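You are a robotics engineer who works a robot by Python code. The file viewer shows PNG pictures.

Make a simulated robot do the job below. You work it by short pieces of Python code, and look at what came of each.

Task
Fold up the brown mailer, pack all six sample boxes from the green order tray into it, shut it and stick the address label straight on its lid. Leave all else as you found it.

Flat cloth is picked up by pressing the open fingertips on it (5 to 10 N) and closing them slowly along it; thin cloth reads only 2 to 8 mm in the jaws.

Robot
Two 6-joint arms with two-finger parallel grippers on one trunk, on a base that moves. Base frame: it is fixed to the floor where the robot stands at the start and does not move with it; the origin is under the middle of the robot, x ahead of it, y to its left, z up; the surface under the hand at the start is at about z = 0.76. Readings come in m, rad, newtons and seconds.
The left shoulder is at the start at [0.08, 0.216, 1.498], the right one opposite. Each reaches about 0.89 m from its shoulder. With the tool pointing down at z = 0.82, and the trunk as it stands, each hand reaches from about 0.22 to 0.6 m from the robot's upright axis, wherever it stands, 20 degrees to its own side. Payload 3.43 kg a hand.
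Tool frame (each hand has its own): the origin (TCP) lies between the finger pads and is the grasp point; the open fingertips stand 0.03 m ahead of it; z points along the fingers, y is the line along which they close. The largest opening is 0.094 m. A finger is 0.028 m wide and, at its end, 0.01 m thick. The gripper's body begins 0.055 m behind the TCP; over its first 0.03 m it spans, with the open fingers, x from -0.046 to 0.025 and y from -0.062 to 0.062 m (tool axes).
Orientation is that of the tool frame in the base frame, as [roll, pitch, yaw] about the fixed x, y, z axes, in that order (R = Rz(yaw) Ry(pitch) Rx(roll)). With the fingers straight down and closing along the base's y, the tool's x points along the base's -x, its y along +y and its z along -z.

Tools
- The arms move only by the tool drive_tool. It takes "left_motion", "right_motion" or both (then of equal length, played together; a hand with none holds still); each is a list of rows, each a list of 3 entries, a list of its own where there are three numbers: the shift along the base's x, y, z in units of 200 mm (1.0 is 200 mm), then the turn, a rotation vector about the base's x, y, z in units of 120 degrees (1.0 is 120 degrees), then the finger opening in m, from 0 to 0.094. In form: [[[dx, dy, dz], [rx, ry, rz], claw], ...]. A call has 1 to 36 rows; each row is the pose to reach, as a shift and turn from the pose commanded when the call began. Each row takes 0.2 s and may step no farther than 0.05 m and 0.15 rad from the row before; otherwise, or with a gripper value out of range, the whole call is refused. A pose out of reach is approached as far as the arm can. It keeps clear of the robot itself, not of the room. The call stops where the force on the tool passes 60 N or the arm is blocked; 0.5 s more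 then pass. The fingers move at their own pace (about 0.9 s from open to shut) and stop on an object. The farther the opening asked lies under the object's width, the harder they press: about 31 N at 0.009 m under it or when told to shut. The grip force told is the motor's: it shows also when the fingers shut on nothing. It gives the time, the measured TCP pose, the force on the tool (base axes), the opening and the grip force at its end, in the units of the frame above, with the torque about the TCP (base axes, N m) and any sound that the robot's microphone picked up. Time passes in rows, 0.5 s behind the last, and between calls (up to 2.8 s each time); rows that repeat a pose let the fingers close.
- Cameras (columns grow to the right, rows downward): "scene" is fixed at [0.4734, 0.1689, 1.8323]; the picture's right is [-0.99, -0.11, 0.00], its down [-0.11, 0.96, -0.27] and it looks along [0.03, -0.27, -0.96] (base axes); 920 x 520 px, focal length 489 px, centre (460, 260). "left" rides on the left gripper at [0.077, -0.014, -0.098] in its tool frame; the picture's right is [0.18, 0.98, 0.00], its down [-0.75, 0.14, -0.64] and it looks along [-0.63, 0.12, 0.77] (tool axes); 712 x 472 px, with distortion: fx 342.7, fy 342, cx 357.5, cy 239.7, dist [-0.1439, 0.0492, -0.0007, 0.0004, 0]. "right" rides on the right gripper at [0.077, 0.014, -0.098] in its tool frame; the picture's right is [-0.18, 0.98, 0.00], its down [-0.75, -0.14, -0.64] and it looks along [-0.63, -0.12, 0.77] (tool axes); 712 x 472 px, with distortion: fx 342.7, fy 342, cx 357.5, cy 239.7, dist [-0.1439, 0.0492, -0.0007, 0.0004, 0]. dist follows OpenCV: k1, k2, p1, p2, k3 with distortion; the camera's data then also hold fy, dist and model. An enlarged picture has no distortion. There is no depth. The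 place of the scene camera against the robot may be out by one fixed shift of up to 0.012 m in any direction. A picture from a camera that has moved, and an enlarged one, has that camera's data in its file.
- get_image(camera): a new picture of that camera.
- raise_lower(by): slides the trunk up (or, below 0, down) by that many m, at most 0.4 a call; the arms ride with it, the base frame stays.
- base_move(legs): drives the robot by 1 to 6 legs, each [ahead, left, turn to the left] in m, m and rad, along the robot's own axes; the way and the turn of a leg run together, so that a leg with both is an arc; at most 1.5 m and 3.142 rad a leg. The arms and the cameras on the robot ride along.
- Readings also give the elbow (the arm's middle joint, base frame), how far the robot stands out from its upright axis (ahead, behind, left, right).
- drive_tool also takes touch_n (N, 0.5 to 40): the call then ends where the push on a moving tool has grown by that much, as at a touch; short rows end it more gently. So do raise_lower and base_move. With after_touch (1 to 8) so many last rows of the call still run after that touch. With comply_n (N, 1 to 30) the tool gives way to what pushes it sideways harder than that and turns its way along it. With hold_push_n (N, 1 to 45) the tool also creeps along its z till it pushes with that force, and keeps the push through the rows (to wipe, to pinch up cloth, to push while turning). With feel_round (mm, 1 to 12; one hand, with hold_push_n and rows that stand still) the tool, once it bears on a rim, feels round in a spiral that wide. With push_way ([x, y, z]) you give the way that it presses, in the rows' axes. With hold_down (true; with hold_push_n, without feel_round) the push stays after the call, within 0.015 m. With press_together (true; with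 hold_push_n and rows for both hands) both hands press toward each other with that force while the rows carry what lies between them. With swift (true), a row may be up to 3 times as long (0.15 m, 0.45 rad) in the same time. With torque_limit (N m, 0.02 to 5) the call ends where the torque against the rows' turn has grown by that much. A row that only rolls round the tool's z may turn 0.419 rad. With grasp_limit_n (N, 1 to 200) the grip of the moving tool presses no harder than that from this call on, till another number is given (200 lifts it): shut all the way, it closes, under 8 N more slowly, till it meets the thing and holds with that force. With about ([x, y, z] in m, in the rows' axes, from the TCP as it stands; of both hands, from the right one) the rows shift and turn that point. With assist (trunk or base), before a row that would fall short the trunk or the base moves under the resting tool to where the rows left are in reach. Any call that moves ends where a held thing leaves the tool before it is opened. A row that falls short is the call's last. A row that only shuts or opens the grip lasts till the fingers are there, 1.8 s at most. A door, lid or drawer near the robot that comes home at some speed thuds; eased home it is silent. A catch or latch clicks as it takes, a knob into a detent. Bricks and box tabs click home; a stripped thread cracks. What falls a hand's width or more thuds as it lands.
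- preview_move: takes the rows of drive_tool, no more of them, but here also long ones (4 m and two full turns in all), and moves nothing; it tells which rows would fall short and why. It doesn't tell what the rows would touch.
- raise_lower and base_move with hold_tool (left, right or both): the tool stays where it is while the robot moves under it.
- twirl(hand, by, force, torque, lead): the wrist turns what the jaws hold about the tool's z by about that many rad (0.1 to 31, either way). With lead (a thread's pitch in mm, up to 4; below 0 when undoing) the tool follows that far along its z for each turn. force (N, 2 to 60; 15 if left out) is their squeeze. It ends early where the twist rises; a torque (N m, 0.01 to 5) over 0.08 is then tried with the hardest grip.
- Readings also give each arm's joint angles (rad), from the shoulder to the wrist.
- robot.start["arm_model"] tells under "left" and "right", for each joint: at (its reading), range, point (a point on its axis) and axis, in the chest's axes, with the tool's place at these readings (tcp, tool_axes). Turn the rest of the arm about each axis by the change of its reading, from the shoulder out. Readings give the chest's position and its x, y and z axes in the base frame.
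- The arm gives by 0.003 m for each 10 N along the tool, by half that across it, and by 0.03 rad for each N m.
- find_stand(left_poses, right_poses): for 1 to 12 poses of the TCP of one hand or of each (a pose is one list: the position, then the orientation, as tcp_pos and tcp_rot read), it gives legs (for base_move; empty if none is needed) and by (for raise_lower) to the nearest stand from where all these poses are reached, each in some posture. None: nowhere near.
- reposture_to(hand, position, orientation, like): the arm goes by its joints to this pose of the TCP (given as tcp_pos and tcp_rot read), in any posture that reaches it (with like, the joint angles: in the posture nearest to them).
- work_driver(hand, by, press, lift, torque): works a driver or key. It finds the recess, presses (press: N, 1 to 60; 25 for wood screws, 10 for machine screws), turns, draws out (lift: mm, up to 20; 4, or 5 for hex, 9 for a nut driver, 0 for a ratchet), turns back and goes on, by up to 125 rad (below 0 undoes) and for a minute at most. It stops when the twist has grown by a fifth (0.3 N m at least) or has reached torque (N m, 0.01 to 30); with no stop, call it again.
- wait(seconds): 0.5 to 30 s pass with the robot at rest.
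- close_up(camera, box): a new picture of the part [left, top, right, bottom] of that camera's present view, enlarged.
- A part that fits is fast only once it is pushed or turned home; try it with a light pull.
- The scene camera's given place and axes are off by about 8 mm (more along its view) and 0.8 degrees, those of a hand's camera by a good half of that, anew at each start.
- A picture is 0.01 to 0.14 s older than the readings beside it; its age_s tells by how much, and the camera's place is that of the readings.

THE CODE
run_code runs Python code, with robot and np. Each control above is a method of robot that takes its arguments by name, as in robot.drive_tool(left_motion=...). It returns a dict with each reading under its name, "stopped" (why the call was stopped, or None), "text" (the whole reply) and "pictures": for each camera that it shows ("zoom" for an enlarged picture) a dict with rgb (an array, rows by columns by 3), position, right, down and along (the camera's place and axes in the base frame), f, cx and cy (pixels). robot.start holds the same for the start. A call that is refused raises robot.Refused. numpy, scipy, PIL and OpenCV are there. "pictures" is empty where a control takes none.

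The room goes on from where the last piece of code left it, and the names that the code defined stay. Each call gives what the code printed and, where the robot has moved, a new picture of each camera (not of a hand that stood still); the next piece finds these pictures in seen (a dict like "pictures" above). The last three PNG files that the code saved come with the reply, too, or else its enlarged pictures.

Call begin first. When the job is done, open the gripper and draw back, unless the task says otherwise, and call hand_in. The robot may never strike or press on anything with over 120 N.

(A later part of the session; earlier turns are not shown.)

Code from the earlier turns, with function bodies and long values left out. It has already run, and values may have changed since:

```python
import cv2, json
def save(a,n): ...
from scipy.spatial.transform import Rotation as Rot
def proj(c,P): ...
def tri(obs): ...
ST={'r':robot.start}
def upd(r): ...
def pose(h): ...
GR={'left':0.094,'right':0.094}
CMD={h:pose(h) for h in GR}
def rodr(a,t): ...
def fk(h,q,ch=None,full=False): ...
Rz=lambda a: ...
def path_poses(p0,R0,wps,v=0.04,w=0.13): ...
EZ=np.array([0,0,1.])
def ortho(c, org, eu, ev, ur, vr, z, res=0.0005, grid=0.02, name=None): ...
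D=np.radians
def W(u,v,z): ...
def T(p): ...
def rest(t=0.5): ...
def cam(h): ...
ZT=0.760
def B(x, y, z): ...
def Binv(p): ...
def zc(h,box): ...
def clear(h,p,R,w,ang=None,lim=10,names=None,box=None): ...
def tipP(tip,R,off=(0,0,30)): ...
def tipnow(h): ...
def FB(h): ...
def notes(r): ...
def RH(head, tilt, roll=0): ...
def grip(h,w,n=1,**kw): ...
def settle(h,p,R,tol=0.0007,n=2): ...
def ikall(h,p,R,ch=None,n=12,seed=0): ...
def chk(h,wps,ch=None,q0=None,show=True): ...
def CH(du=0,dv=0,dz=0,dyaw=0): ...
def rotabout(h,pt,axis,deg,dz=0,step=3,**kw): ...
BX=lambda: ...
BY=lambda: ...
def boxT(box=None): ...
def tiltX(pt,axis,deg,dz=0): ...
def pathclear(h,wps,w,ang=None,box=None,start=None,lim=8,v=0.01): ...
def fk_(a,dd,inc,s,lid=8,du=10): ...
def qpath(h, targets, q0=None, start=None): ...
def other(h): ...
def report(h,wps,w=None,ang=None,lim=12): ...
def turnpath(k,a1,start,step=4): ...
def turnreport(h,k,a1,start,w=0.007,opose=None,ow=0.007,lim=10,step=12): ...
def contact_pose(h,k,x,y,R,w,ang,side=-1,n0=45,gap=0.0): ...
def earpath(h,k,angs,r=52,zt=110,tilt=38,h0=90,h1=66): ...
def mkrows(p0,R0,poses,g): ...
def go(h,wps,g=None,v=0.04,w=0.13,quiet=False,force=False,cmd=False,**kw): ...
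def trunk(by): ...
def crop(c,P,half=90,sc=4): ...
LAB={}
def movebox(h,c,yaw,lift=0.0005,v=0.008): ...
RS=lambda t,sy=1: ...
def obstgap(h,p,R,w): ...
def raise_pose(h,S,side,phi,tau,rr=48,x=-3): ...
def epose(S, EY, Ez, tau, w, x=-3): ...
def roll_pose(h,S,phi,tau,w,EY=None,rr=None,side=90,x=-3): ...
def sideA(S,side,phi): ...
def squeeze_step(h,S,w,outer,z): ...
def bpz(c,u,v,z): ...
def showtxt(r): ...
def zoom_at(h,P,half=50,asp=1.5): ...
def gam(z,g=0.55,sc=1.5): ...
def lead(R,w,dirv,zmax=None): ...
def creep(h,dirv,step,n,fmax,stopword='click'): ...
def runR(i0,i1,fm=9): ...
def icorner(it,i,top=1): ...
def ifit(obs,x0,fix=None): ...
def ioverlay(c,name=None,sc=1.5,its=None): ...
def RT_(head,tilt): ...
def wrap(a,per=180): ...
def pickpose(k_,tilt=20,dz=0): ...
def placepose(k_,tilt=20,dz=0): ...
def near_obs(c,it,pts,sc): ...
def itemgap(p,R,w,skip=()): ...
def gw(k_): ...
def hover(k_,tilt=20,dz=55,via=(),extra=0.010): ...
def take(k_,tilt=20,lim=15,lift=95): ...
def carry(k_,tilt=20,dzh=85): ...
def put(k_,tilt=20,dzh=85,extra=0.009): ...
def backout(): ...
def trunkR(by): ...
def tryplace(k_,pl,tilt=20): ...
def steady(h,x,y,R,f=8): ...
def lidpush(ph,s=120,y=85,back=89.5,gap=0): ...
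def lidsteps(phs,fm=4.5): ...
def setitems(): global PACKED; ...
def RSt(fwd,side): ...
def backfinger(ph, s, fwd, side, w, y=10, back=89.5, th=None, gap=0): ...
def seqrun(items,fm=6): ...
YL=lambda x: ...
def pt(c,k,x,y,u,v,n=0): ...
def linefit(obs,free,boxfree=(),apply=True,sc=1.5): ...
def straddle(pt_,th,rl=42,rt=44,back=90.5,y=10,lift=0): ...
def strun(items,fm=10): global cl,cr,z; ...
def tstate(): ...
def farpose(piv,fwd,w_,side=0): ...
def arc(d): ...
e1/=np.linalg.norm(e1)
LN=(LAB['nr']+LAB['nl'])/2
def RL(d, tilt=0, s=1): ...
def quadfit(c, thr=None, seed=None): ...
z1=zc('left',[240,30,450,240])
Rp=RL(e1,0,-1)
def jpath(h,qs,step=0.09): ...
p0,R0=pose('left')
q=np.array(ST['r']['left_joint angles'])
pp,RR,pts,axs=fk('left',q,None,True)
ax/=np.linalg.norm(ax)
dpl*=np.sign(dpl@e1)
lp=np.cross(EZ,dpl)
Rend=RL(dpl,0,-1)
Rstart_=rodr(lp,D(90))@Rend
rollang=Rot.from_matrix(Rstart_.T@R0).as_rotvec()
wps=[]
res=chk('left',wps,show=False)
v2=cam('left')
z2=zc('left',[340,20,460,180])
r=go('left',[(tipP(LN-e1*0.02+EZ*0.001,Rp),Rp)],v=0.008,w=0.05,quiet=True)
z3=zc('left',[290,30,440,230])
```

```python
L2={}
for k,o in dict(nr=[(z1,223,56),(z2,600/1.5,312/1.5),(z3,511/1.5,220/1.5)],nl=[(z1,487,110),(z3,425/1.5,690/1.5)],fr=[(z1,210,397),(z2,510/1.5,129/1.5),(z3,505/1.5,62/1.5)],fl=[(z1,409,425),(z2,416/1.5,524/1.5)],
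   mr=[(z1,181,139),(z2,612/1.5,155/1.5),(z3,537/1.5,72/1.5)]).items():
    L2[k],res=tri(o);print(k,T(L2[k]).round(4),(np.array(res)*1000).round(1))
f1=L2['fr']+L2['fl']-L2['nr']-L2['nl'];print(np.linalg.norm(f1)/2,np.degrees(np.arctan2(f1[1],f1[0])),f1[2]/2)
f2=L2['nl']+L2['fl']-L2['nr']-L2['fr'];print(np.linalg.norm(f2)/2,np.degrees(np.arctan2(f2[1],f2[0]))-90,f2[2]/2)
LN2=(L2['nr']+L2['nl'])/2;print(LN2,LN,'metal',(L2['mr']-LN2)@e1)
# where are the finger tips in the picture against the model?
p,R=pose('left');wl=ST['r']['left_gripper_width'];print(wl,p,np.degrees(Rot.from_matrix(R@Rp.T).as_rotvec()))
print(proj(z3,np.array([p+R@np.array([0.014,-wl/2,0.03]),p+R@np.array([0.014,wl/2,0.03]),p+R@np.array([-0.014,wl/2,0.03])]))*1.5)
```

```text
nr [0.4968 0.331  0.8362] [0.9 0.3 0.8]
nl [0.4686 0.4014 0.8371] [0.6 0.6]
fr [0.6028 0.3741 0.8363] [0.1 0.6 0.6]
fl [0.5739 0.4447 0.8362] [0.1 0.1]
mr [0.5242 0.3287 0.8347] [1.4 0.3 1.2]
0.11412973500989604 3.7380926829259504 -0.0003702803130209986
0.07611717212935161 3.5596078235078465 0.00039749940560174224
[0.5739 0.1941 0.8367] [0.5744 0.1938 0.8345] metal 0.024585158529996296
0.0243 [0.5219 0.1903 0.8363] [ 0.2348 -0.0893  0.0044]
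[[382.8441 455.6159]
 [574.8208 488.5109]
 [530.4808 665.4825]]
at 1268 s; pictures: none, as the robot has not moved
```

```python
e1=np.array([np.cos(D(3.65)),np.sin(D(3.65)),0]);e2=np.cross(EZ,e1);LN=LN2.copy();LN[2]=0.8365
Rp=RL(e1,0,-1)
go('left',[(tipP(LN-e1*0.008,Rp),Rp)],v=0.005,quiet=True)
r=go('left',[(tipP(LN+e1*0.017,Rp),Rp)],v=0.004,touch_n=3,quiet=True);notes(r)
settle('left',tipP(LN+e1*0.017,Rp),Rp,tol=0.0005);rest(0.6)
p,R=pose('left');print(((p+R[:,2]*0.03-LN)@np.c_[e1,e2,EZ]*1000).round(1),np.degrees(Rot.from_matrix(R@Rp.T).as_rotvec()).round(2),FB('left').round(1))
z3=zc('left',[290,30,440,230]);save(cv2.resize(z3['rgb'],None,fx=1.5,fy=1.5,interpolation=cv2.INTER_CUBIC),'o2.png')
zs=zc('scene',[325,355,445,440]);save(zs['rgb'],'o3.png')
```

```text
[17.3  1.2 -0.5] [-0.11 -0.11  0.12] [0.1 0.1 0.1]
at 1273 s; pictures: scene, left, o2.png, o3.png
```

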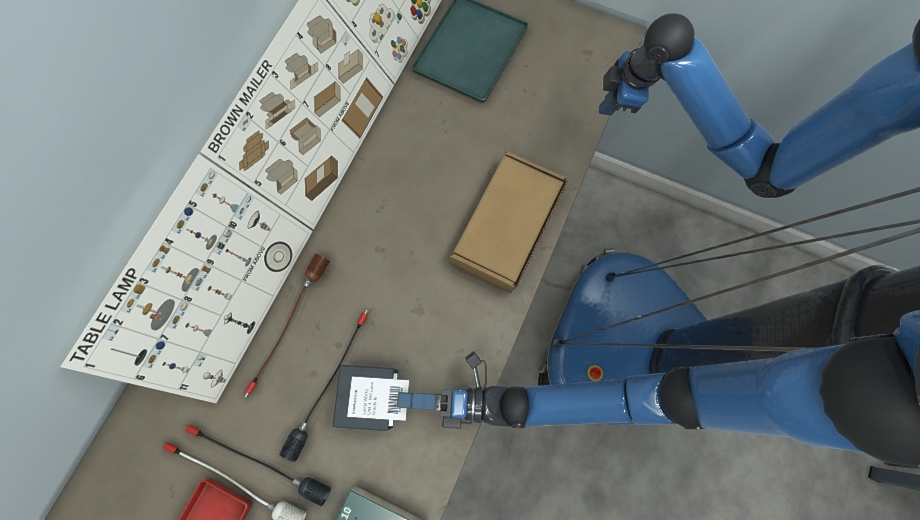

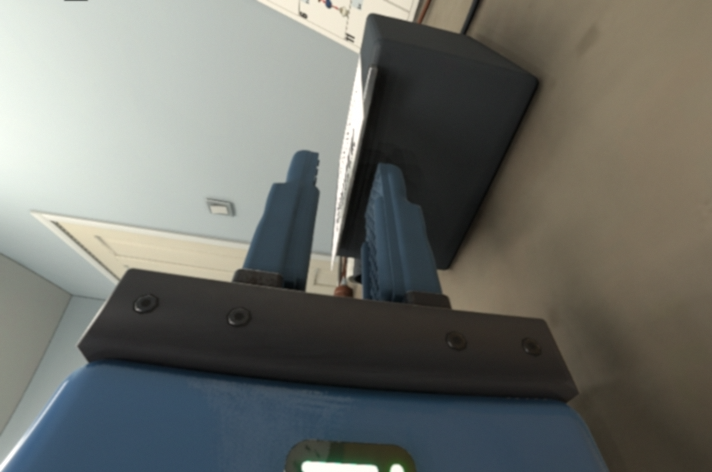

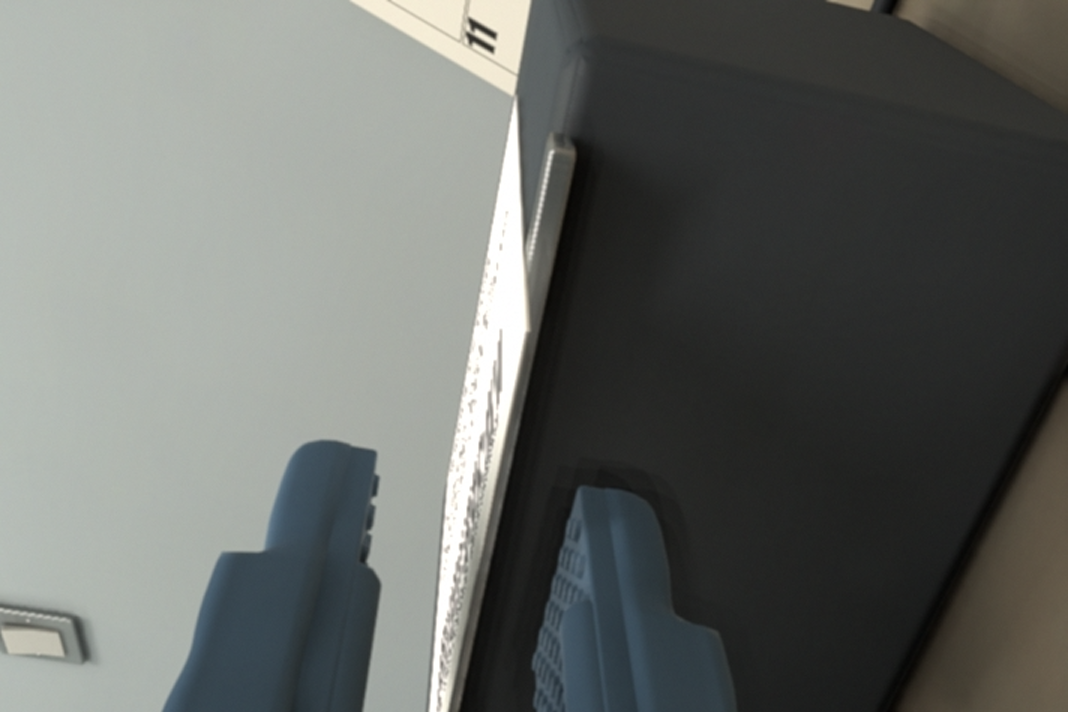

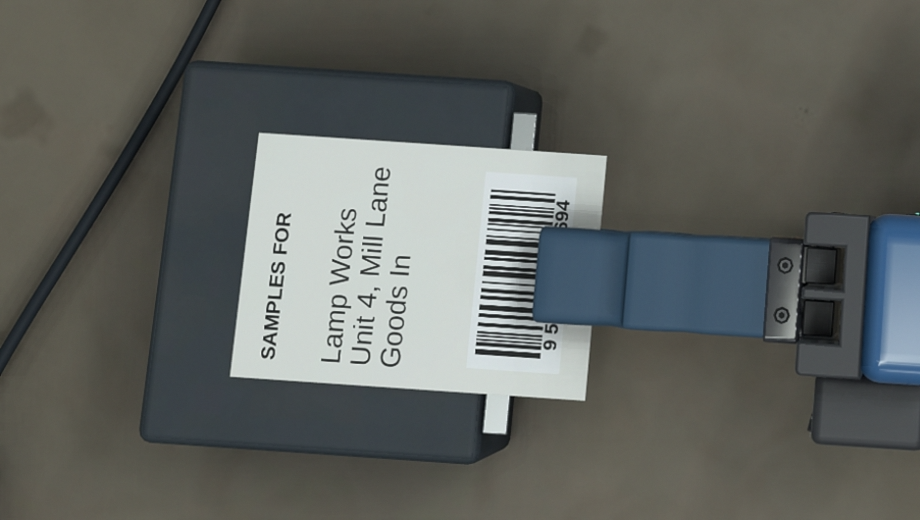

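```python
p,R=pose('left');go('left',[(p+EZ*0.0007,R)],g=0.010,v=0.004,quiet=True);rest(0.5)
r=grip('left',0.0,n=4,grasp_limit_n=200);r=rest(0.8);print(r['left_gripper_width'],r['left_grasp_force'],FB('left').round(1),r['left_ft_torque'])
p,R=pose('left');print(((p+R[:,2]*0.03-LN)@np.c_[e1,e2,EZ]*1000).round(1),np.degrees(Rot.from_matrix(R@Rp.T).as_rotvec()).round(2))
z3=zc('left',[290,30,440,230]);save(cv2.resize(z3['rgb'],None,fx=1.5,fy=1.5,interpolation=cv2.INTER_CUBIC),'o2.png')
zs=zc('scene',[325,355,445,440]);save(zs['rgb'],'o3.png')
```

```text
0.0 27.1 [ 0.1 -0.  -0.2] [-0.01, -0.02, -0.01]
[17.3  0.2 -0.3] [ 0.35 -0.02  0.06]
at 1276 s; pictures: scene, left, o2.png, o3.png
```

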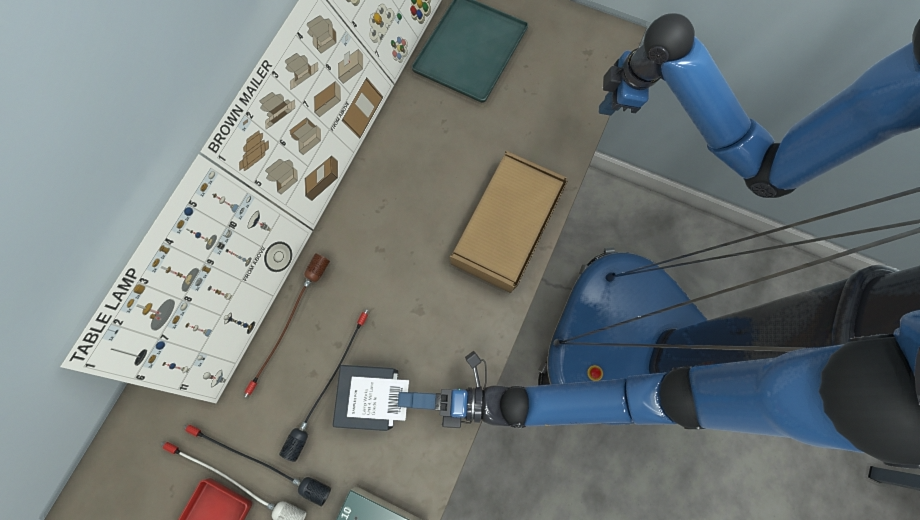

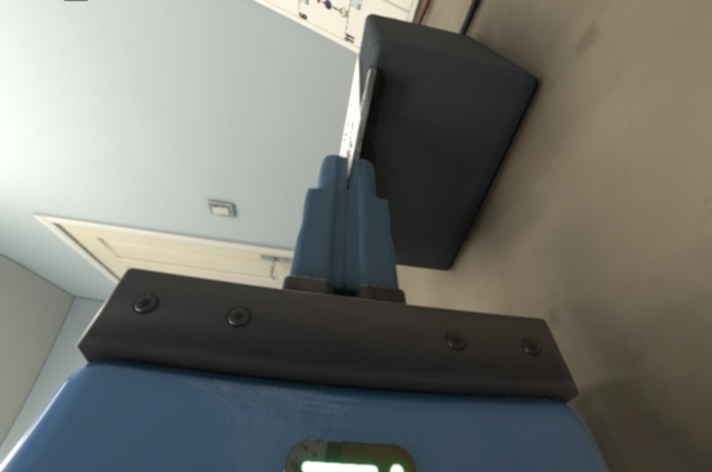

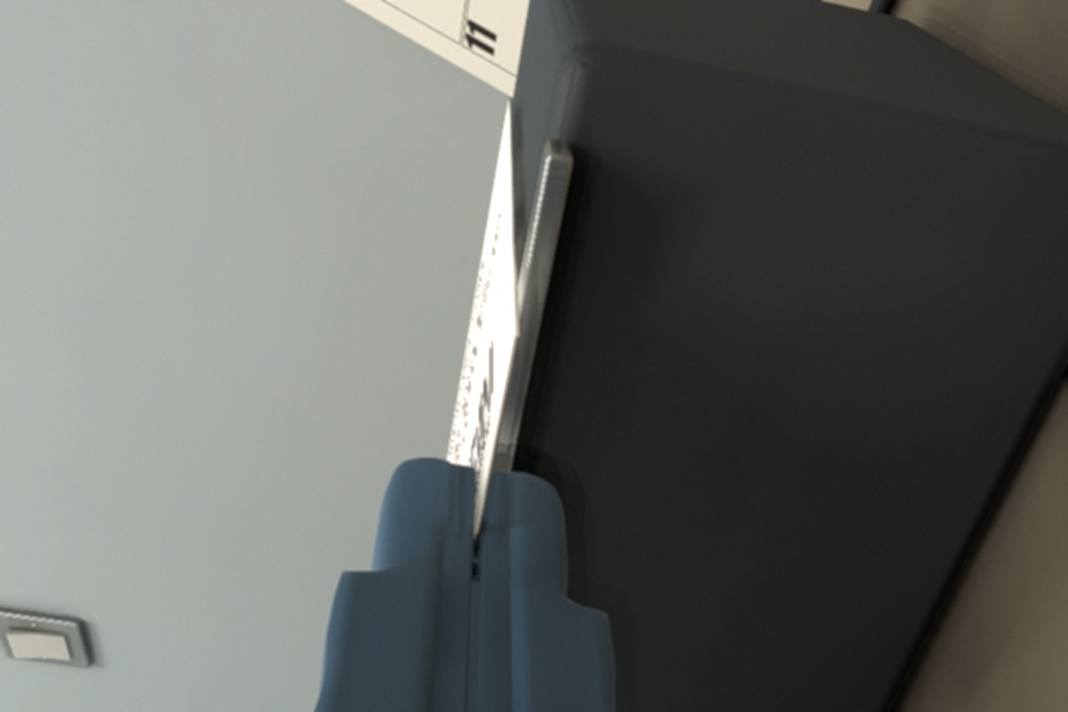

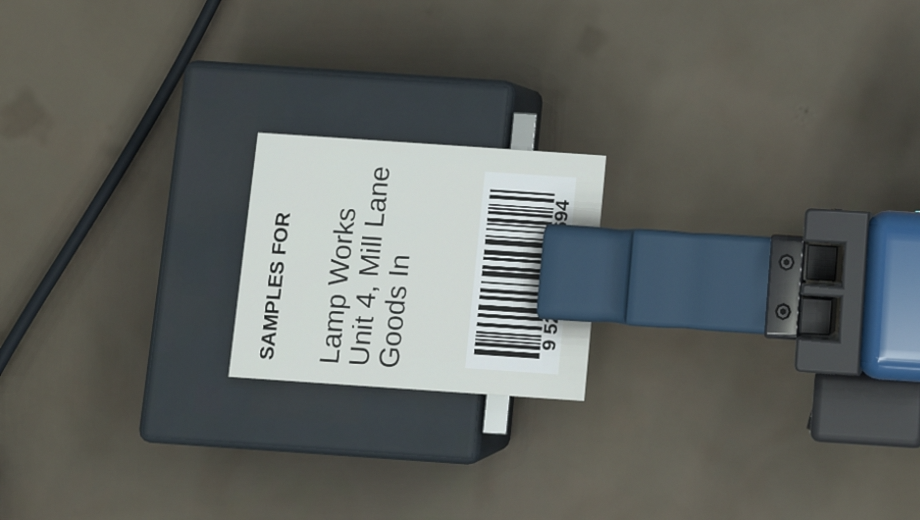

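```python
p,R=CMD['left']
for dz in (0.003,0.012):
    r=go('left',[(p+EZ*dz-e1*dz*0.3,R)],v=0.002,cmd=True,quiet=True,touch_n=4);r=rest(0.6);print(dz,r['left_gripper_width'],FB('left').round(1),r['left_ft_torque'])
z3=zc('left',[290,30,440,230]);save(cv2.resize(z3['rgb'],None,fx=1.5,fy=1.5,interpolation=cv2.INTER_CUBIC),'o2.png')
zs=zc('scene',[325,355,445,440]);save(zs['rgb'],'o3.png')
```

```text
0.003 0.0 [ 0.  -0.   0.2] [0.0, -0.03, 0.01]
0.012 0.0 [0.  0.4 0. ] [0.01, 0.0, -0.02]
at 1279 s; pictures: scene, left, o2.png, o3.png
```

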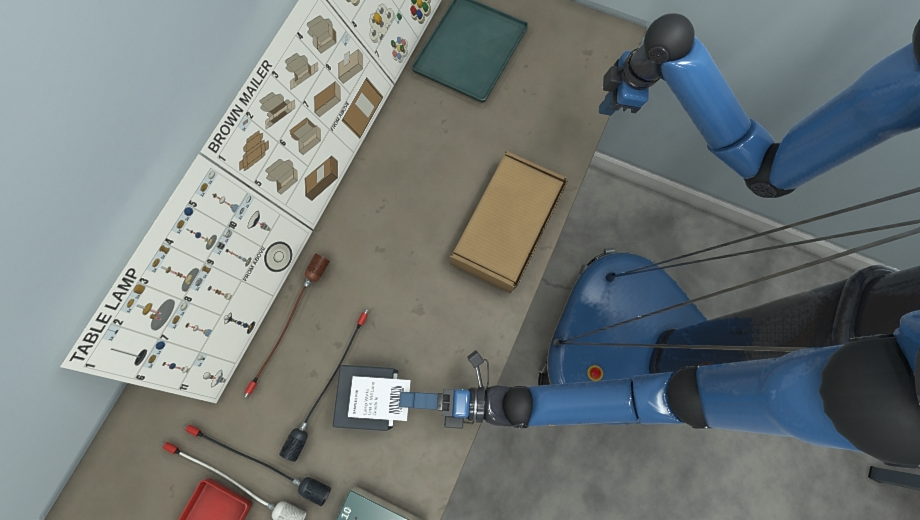

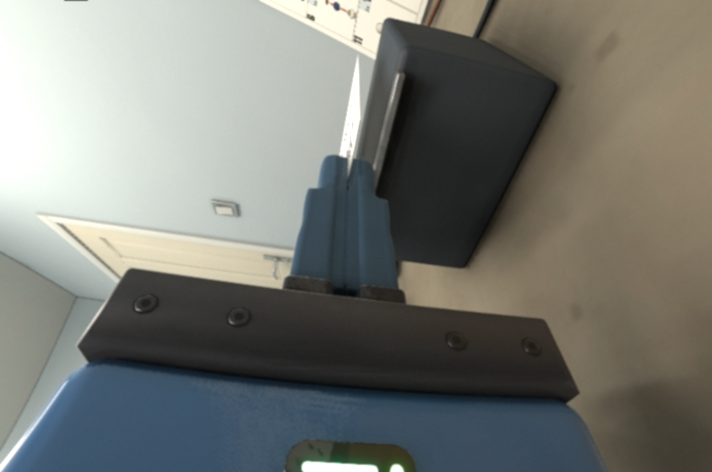

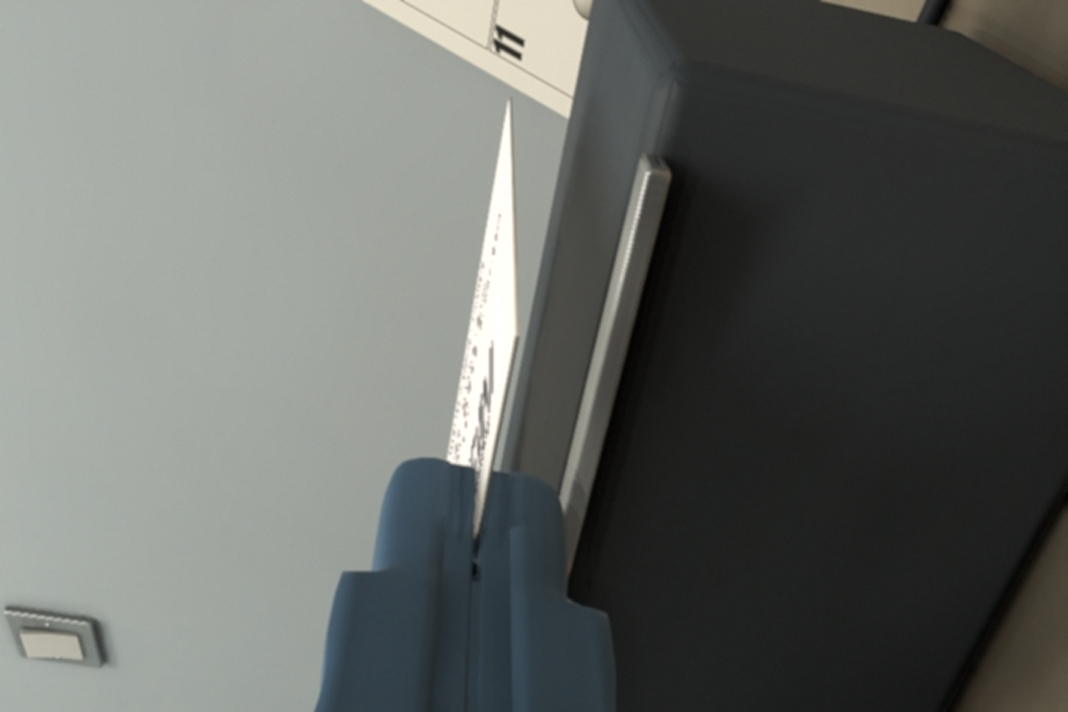

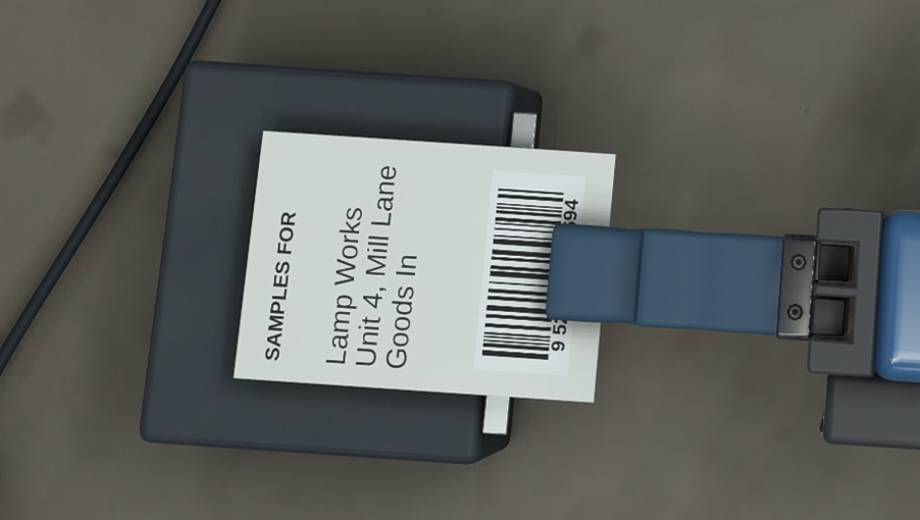

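```python
p,R=pose('left')
go('left',[(p+EZ*0.055-e1*0.02,R)],v=0.012,quiet=True);rest(0.5)
Rpl=RL(BX(),7,-1);Ppl=tipP(B(-37,0,81),Rpl)
for du,dv,dz in ((-0.08,0,0),(-0.10,0,0),(-0.10,-0.05,0),(-0.10,0.05,0),(-0.13,0,0)):
    ch=CH(du,dv,dz)
    print(du,dv,dz,'L',[(q.round(2).tolist()) for q in ikall('left',Ppl,Rpl,ch,n=8)])
    for tl in (0,10,20):
        Rr=RH(0,tl);print('   R',tl,[(q.round(2).tolist()) for q in ikall('right',tipP(B(50,0,69),Rr),Rr,ch,n=6)])
print(robot.find_stand(left_poses=[list(Ppl)+list(Rot.from_matrix(Rpl).as_euler('xyz'))],right_poses=[list(tipP(B(50,0,69),RH(0,5)))+list(Rot.from_matrix(RH(0,5)).as_euler('xyz'))])['text'])
zs=zc('scene',[435,140,585,305]);zs0=zs
im=ortho(zs,B(0,0,0),BX(),BY(),(-0.095,0.095),(-0.155,0.155),ZT+0.069,res=0.00025,grid=0.01,name='o1.png')
```

```text
-0.08 0 0 L [[-0.76, -0.01, 0.0, 1.2, -1.82, -0.75, -2.7], [-0.76, -0.01, 0.0, 1.2, 1.32, 0.75, 0.44]]
   R 0 [[-0.36, 0.75, 0.0, 0.67, -0.0, -1.42, 0.39]]
   R 10 [[-0.39, 0.58, 0.0, 0.98, -0.07, -1.39, 0.43]]
   R 20 [[-0.42, 0.45, 0.0, 1.15, -0.16, -1.29, 0.47]]
-0.1 0 0 L [[-0.72, 0.03, 0.0, 1.15, -1.85, -0.71, -2.68], [-0.72, 0.03, 0.0, 1.15, 1.29, 0.71, 0.46]]
   R 0 [[-0.35, 1.03, 0.0, 0.1, -0.0, -1.13, 0.38], [-0.35, 0.92, 0.0, 0.33, -0.0, -1.26, 0.38]]
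   R 10 [[-0.37, 0.66, 0.0, 0.84, -0.07, -1.33, 0.42]]
   R 20 [[-0.4, 0.52, 0.0, 1.05, -0.15, -1.25, 0.46]]
-0.1 -0.05 0 L [[-0.59, -0.06, 0.0, 1.25, -1.94, -0.6, -2.63], [-0.59, -0.06, 0.0, 1.25, 1.21, 0.6, 0.51]]
   R 0 []
   R 10 [[-0.45, 0.77, 0.0, 0.63, -0.09, -1.24, 0.51]]
   R 20 [[-0.49, 0.6, 0.0, 0.9, -0.18, -1.2, 0.56]]
-0.1 0.05 0 L [[-0.82, 0.14, 0.0, 1.01, -1.81, -0.81, -2.68], [-0.82, 0.14, 0.0, 1.01, 1.33, 0.81, 0.46]]
   R 0 [[-0.27, 0.77, 0.0, 0.64, -0.0, -1.41, 0.3]]
   R 10 [[-0.29, 0.58, 0.0, 0.96, -0.06, -1.38, 0.33]]
   R 20 [[-0.31, 0.45, 0.0, 1.15, -0.12, -1.28, 0.36]]
-0.13 0 0 L [[-0.66, 0.1, 0.0, 1.06, -1.91, -0.67, -2.63], [-0.66, 0.1, 0.0, 1.06, 1.23, 0.67, 0.51]]
   R 0 []
   R 10 [[-0.36, 0.82, 0.0, 0.52, -0.07, -1.19, 0.41]]
   R 20 [[-0.38, 0.63, 0.0, 0.85, -0.15, -1.16, 0.45]]
legs: []
by: -0.1
at 1281 s; pictures: scene, left, o1.png
```

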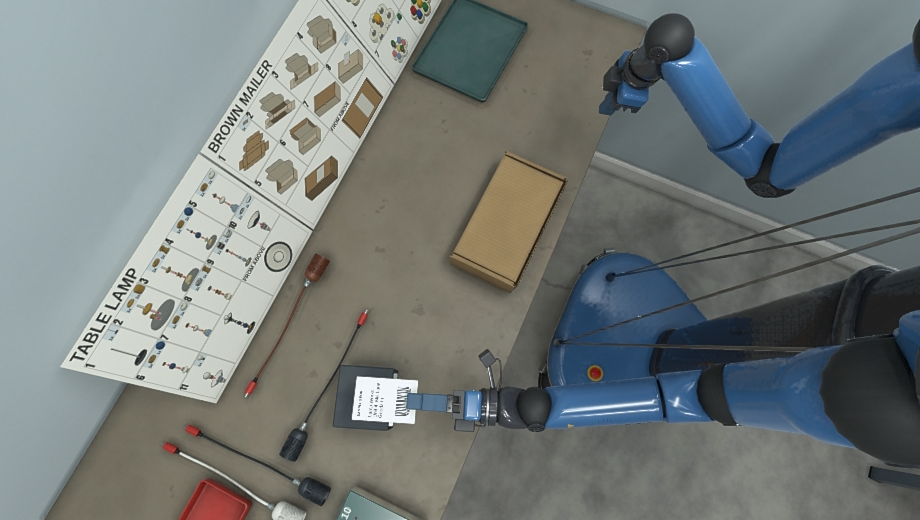

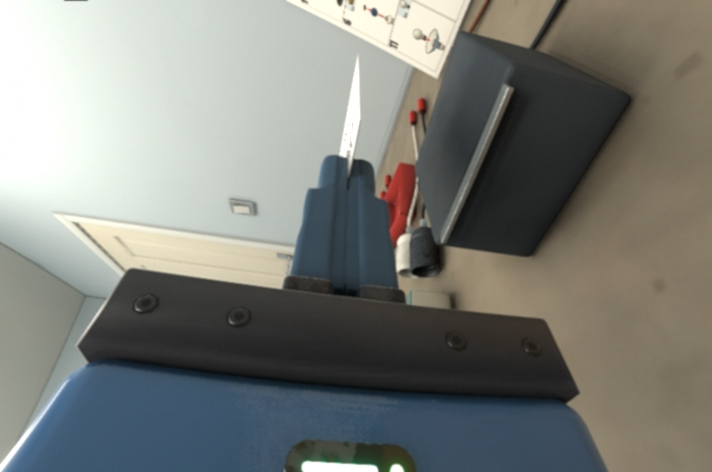

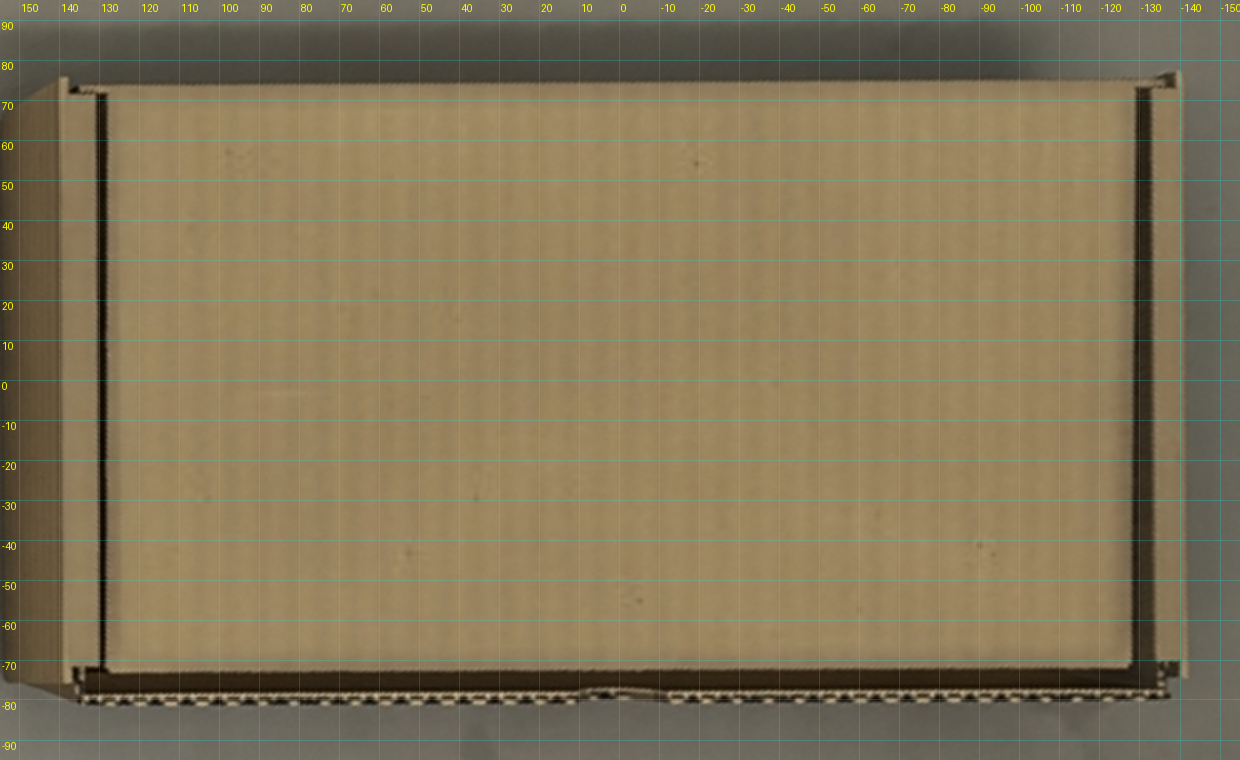

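```python
r=upd(robot.base_move(legs=[[-0.08,0,0]]));notes(r);r=rest(1.0)
for h in GR: CMD[h]=pose(h)
print(T(r['chest position']),r['robot x, y, heading'],T(pose('left')[0]),T(pose('right')[0]))
Rh=RL(BX(),0,-1);Ph=tipP(B(-39,0,125),Rh)
p,R=pose('left')
wps=[(p+(Ph-p)*f+BX()*0.03*np.sin(np.pi*f),Rot.from_rotvec(Rot.from_matrix(Rh@R.T).as_rotvec()*f).as_matrix()@R) for f in np.linspace(0,1,9)[1:]]
chk('left',wps);report('left',wps,0.0)
```

```text
[-0.116  -0.0728  1.3858] [-0.1313, -0.0318, -0.315] [0.3712 0.3514 0.9045] [ 0.2854 -0.3291  0.971 ]
    0.0 0.91 [ 0.35 -0.24  0.    1.53 -0.09  0.28  1.66]
    0.0 0.91 [ 0.17 -0.25  0.    1.53  0.36  0.3   1.23]
    0.0 0.91 [-0.01 -0.24  0.    1.51  0.69  0.37  0.92]
    0.0 0.92 [-0.18 -0.22  0.    1.49  0.9   0.46  0.73]
    0.0 0.94 [-0.34 -0.19  0.    1.46  1.03  0.55  0.61]
    0.0 0.97 [-0.5  -0.16  0.    1.42  1.13  0.64  0.54]
    0.0 1.01 [-0.64 -0.11  0.    1.37  1.19  0.72  0.49]
    0.0 1.07 [-0.77 -0.05  0.    1.3   1.23  0.8   0.47]
left clear {} handgap 150 zmin 75 every row is in reach
at 1284 s; pictures: scene, right, left
```

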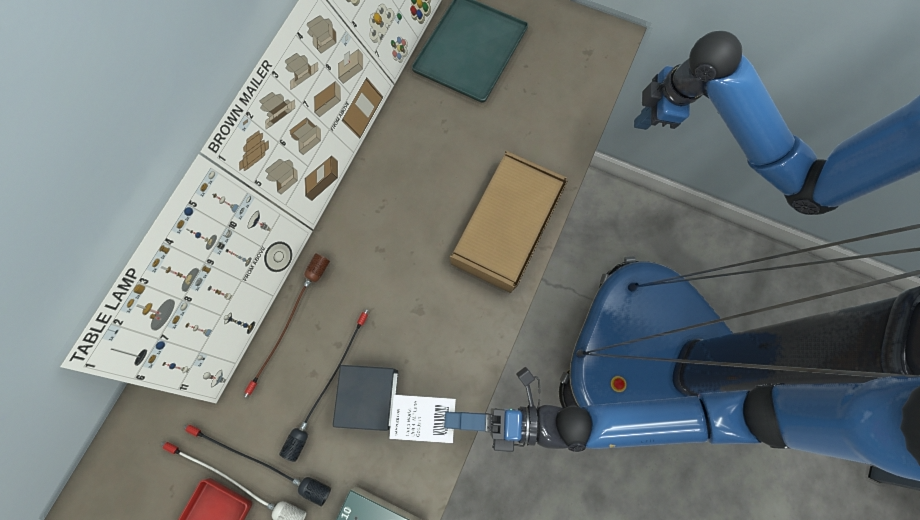

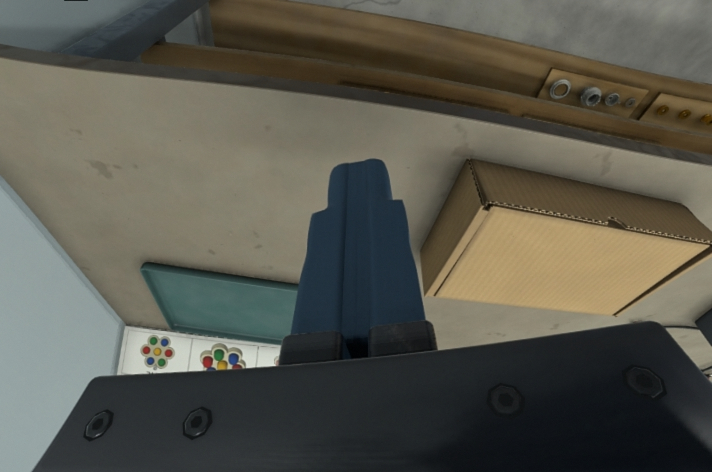

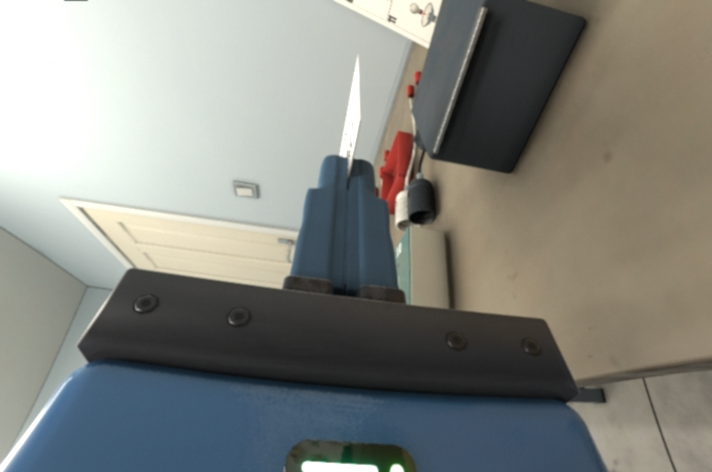

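```python
r=go('left',wps,v=0.02,w=0.05,quiet=True);rest(0.5)
Rpl=RL(BX(),7,-1)
r=go('left',[(tipP(B(-38.5,0,95),Rpl),Rpl)],v=0.006,w=0.03,quiet=True);settle('left',tipP(B(-38.5,0,95),Rpl),Rpl);r=rest(0.6)
print(r['left_joint angles'],tipnow('left').round(1),FB('left').round(1),clear('left',*pose('left'),0.0,lim=30))
zs=zc('scene',[435,140,585,305])
im=ortho(zs,B(0,0,0),BX(),BY(),(-0.095,0.095),(-0.155,0.155),ZT+0.090,res=0.00025,grid=0.01,name='o1.png')
z3=zc('left',[290,0,480,230]);save(cv2.resize(z3['rgb'],None,fx=1.5,fy=1.5,interpolation=cv2.INTER_CUBIC),'o2.png')
```

```text
[-0.766, -0.052, 0.0, 1.293, 1.384, 0.737, 0.36] [-39.7   0.9  96.1] [ 0.1 -0.3  0.1] {'f+/front': 15.7, 'f+/lid': 17.7, 'f+/tuck': 18.9, 'f-/lid': 28.1}
at 1293 s; pictures: scene, left, o1.png, o2.png
```

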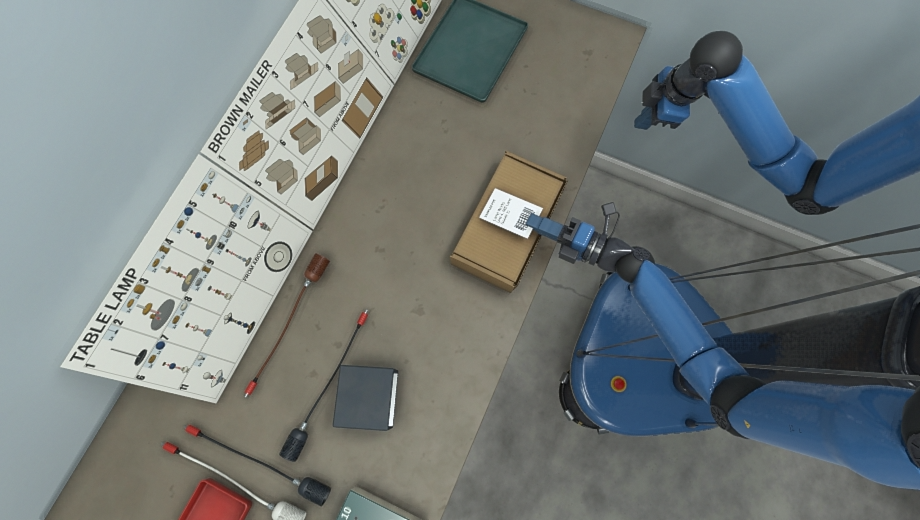

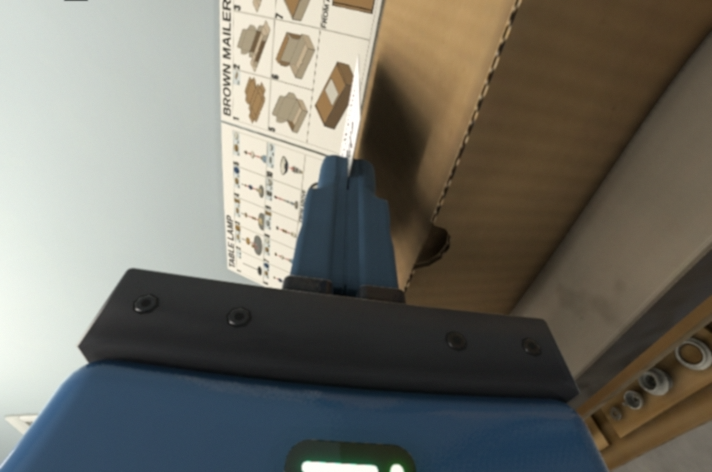

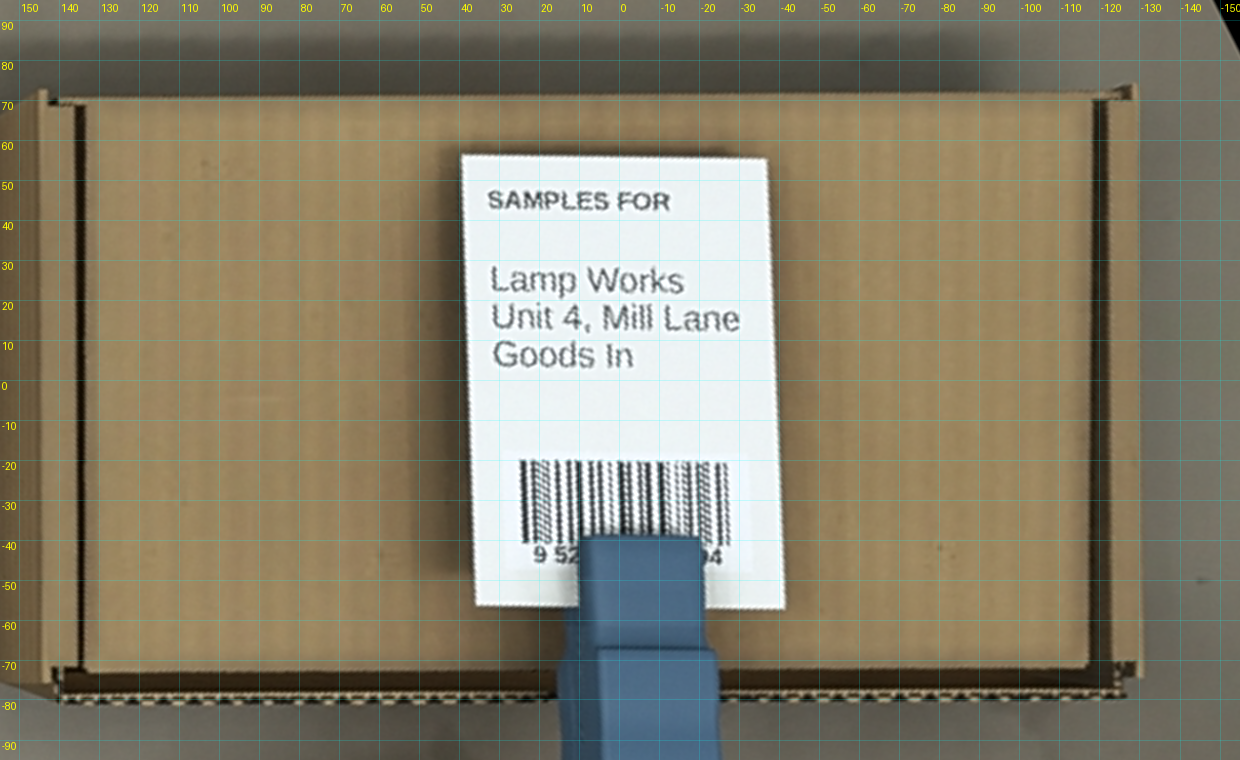

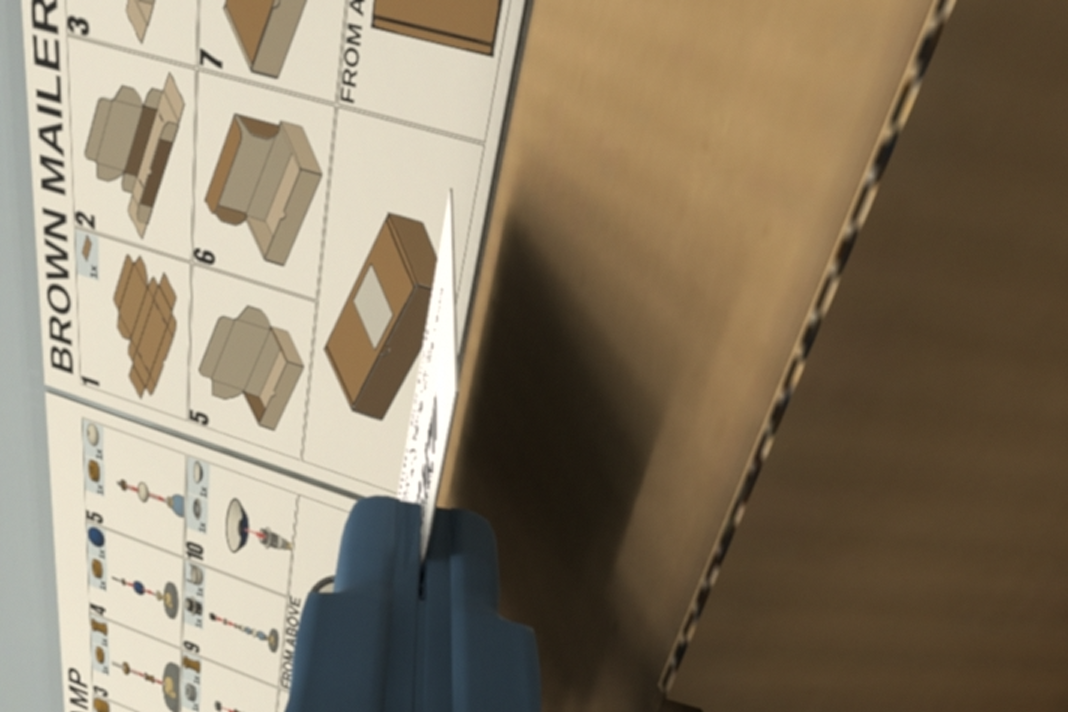

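```python
from scipy.ndimage import map_coordinates,gaussian_filter1d
def edge(c,P0,P1,nrm,half=0.004,n=40,sign=0,ch=None):
    # sub-pixel edge near the segment P0-P1, searched along nrm (in the same plane); gives the points found
    g=c['rgb'].astype(float);g=g.mean(2) if ch is None else g@np.array(ch,float)
    s=np.linspace(-half,half,81);out=[]
    for f in np.linspace(0,1,n):
        pr=0
        for df in (-0.4,0,0.4):
            P=P0+(P1-P0)*(f+df/n)+s[:,None]*nrm;uv=proj(c,P);pr=pr+map_coordinates(g,[uv[:,1]-0.5,uv[:,0]-0.5],order=1)
        d=gaussian_filter1d(pr,3,order=1);d=np.abs(d) if sign==0 else d*sign
        i=int(np.clip(d.argmax(),1,79));den=d[i-1]-2*d[i]+d[i+1];o=0.5*(d[i-1]-d[i+1])/den if den else 0
        out.append(P0+(P1-P0)*f+nrm*(s[i]+np.clip(o,-1,1)*(s[1]-s[0])))
    return np.array([Binv(q) for q in out])
def lfit(Q,ax):
    a,b=Q[:,ax],Q[:,1-ax];m=np.ones(len(a),bool)
    for i in range(4):
        k,c0=np.polyfit(a[m],b[m],1);e=np.abs(b-k*a-c0);m=e<max(0.15,2.5*np.median(e))
    return (np.degrees(np.arctan(k))*(1 if ax==0 else -1),c0,np.std((b-k*a-c0)[m]))
def lidedges(c,ys=((-120,-50),(50,120))):
    out={}
    out['back']=lfit(np.vstack([edge(c,B(74.5,a,69),B(74.5,b,69),BX(),sign=-1) for a,b in ys]),1)
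    out['front']=lfit(np.vstack([edge(c,B(-72.5,a,66.5),B(-72.5,b,66.5),BX(),half=0.003,sign=1) for a,b in ys]),1)
    out['right']=lfit(edge(c,B(-65,-128,66.5),B(65,-128,69),BY(),half=0.003,sign=1),0)
    out['left']=lfit(edge(c,B(-65,130.5,70),B(65,130.5,70),BY(),half=0.002,sign=1),0)
    return {k:np.round(v,2).tolist() for k,v in out.items()}
def labedges(c,o,a,b,skip=True):
    # o: middle of the near edge, a: along, b: to the left
    bl=[0,0,1];out={}
    out['far']=lfit(edge(c,o+a*0.114-b*0.033,o+a*0.114+b*0.033,a,sign=-1,ch=bl),1)
    out['near']=lfit(np.vstack([edge(c,o-b*0.035,o-b*0.023,a,sign=1,ch=bl,n=12),edge(c,o+b*0.02,o+b*0.035,a,sign=1,ch=bl,n=12)]),1)
    out['left']=lfit(edge(c,o+a*0.006+b*0.038,o+a*0.108+b*0.038,b,sign=-1,ch=bl),0)
    out['right']=lfit(edge(c,o+a*0.006-b*0.038,o+a*0.108-b*0.038,b,sign=1,ch=bl),0)
    return {k:np.round(v,2).tolist() for k,v in out.items()}
def held():
    p,R=pose('left');return p+R[:,2]*0.013,R[:,2],-R[:,0]
print('lid',lidedges(zs));print('label',labedges(zs,*held()))
p,R=pose('left');print(np.degrees(Rot.from_matrix(R@Rpl.T).as_rotvec()).round(2))
```

```text
lid {'back': [0.33, 74.48, 0.04], 'front': [0.28, -72.41, 0.05], 'right': [0.1, -128.92, 0.07], 'left': [0.37, 130.88, 0.05]}
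label {'far': [-0.71, 56.72, 0.02], 'near': [-0.7, -56.89, 0.02], 'left': [-0.68, 38.42, 0.02], 'right': [-0.7, -38.3, 0.03]}
[-0.16  0.06 -0.31]
at 1293 s; pictures: none, as the robot has not moved
```

```python
def labpose(xf,y,zf,yaw,tilt,roll=0):
    d=Rz(D(yaw))@BX();R=RL(d,tilt,-1)@Rz(D(roll));far=B(xf,y,zf)
    return far-R[:,2]*(0.114+0.013),R
yawc=0.75
P=labpose(58,-0.4,74.5,yawc,9)
go('left',[P],v=0.003,w=0.02,quiet=True);r=rest(0.8)
print(tipnow('left').round(1),FB('left').round(1),clear('left',*pose('left'),0.0,lim=30),np.degrees(Rot.from_matrix(pose('left')[1]@P[1].T).as_rotvec()).round(2))
zs=zc('scene',[435,140,585,305]);print('lid',lidedges(zs));print('label',labedges(zs,*held()))
z3=zc('left',[290,0,480,230]);save(cv2.resize(z3['rgb'],None,fx=1.5,fy=1.5,interpolation=cv2.INTER_CUBIC),'o2.png')
Rr=RH(0,10)
wr=[(W(0.40,-0.27,0.98),RH(0,15)),(tipP(B(52,-60,150),Rr),Rr),(tipP(B(52,0,110),Rr),Rr)]
chk('right',wr);report('right',path_poses(*pose('right'),wr,0.02,0.1),0.0)
```

```text
[-37.2  -1.9  88.4] [ 0.1 -0.2 -0.4] {'f+/front': 9.5, 'f+/lid': 10.4, 'f+/tuck': 12.2, 'f-/front': 24.5, 'f-/lid': 20.3, 'f-/tuck': 26.8} [0.18 0.   0.03]
lid {'back': [0.33, 74.48, 0.04], 'front': [0.28, -72.41, 0.05], 'right': [0.1, -128.92, 0.06], 'left': [0.37, 130.88, 0.05]}
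label {'far': [0.47, 57.98, 0.02], 'near': [0.44, -54.96, 0.03], 'left': [0.43, 36.71, 0.03], 'right': [0.47, -40.01, 0.03]}
    0.0 0.02 [-0.04  0.17  0.    1.99 -0.02 -1.89  0.07]
    0.0 0.14 [-0.29  0.51  0.    1.35 -0.05 -1.69  0.31]
    0.0 0.39 [-0.39  0.57  0.    1.12 -0.07 -1.53  0.42]
right clear {} handgap 74 zmin 108 every row is in reach
at 1295 s; pictures: scene, left, o2.png
```

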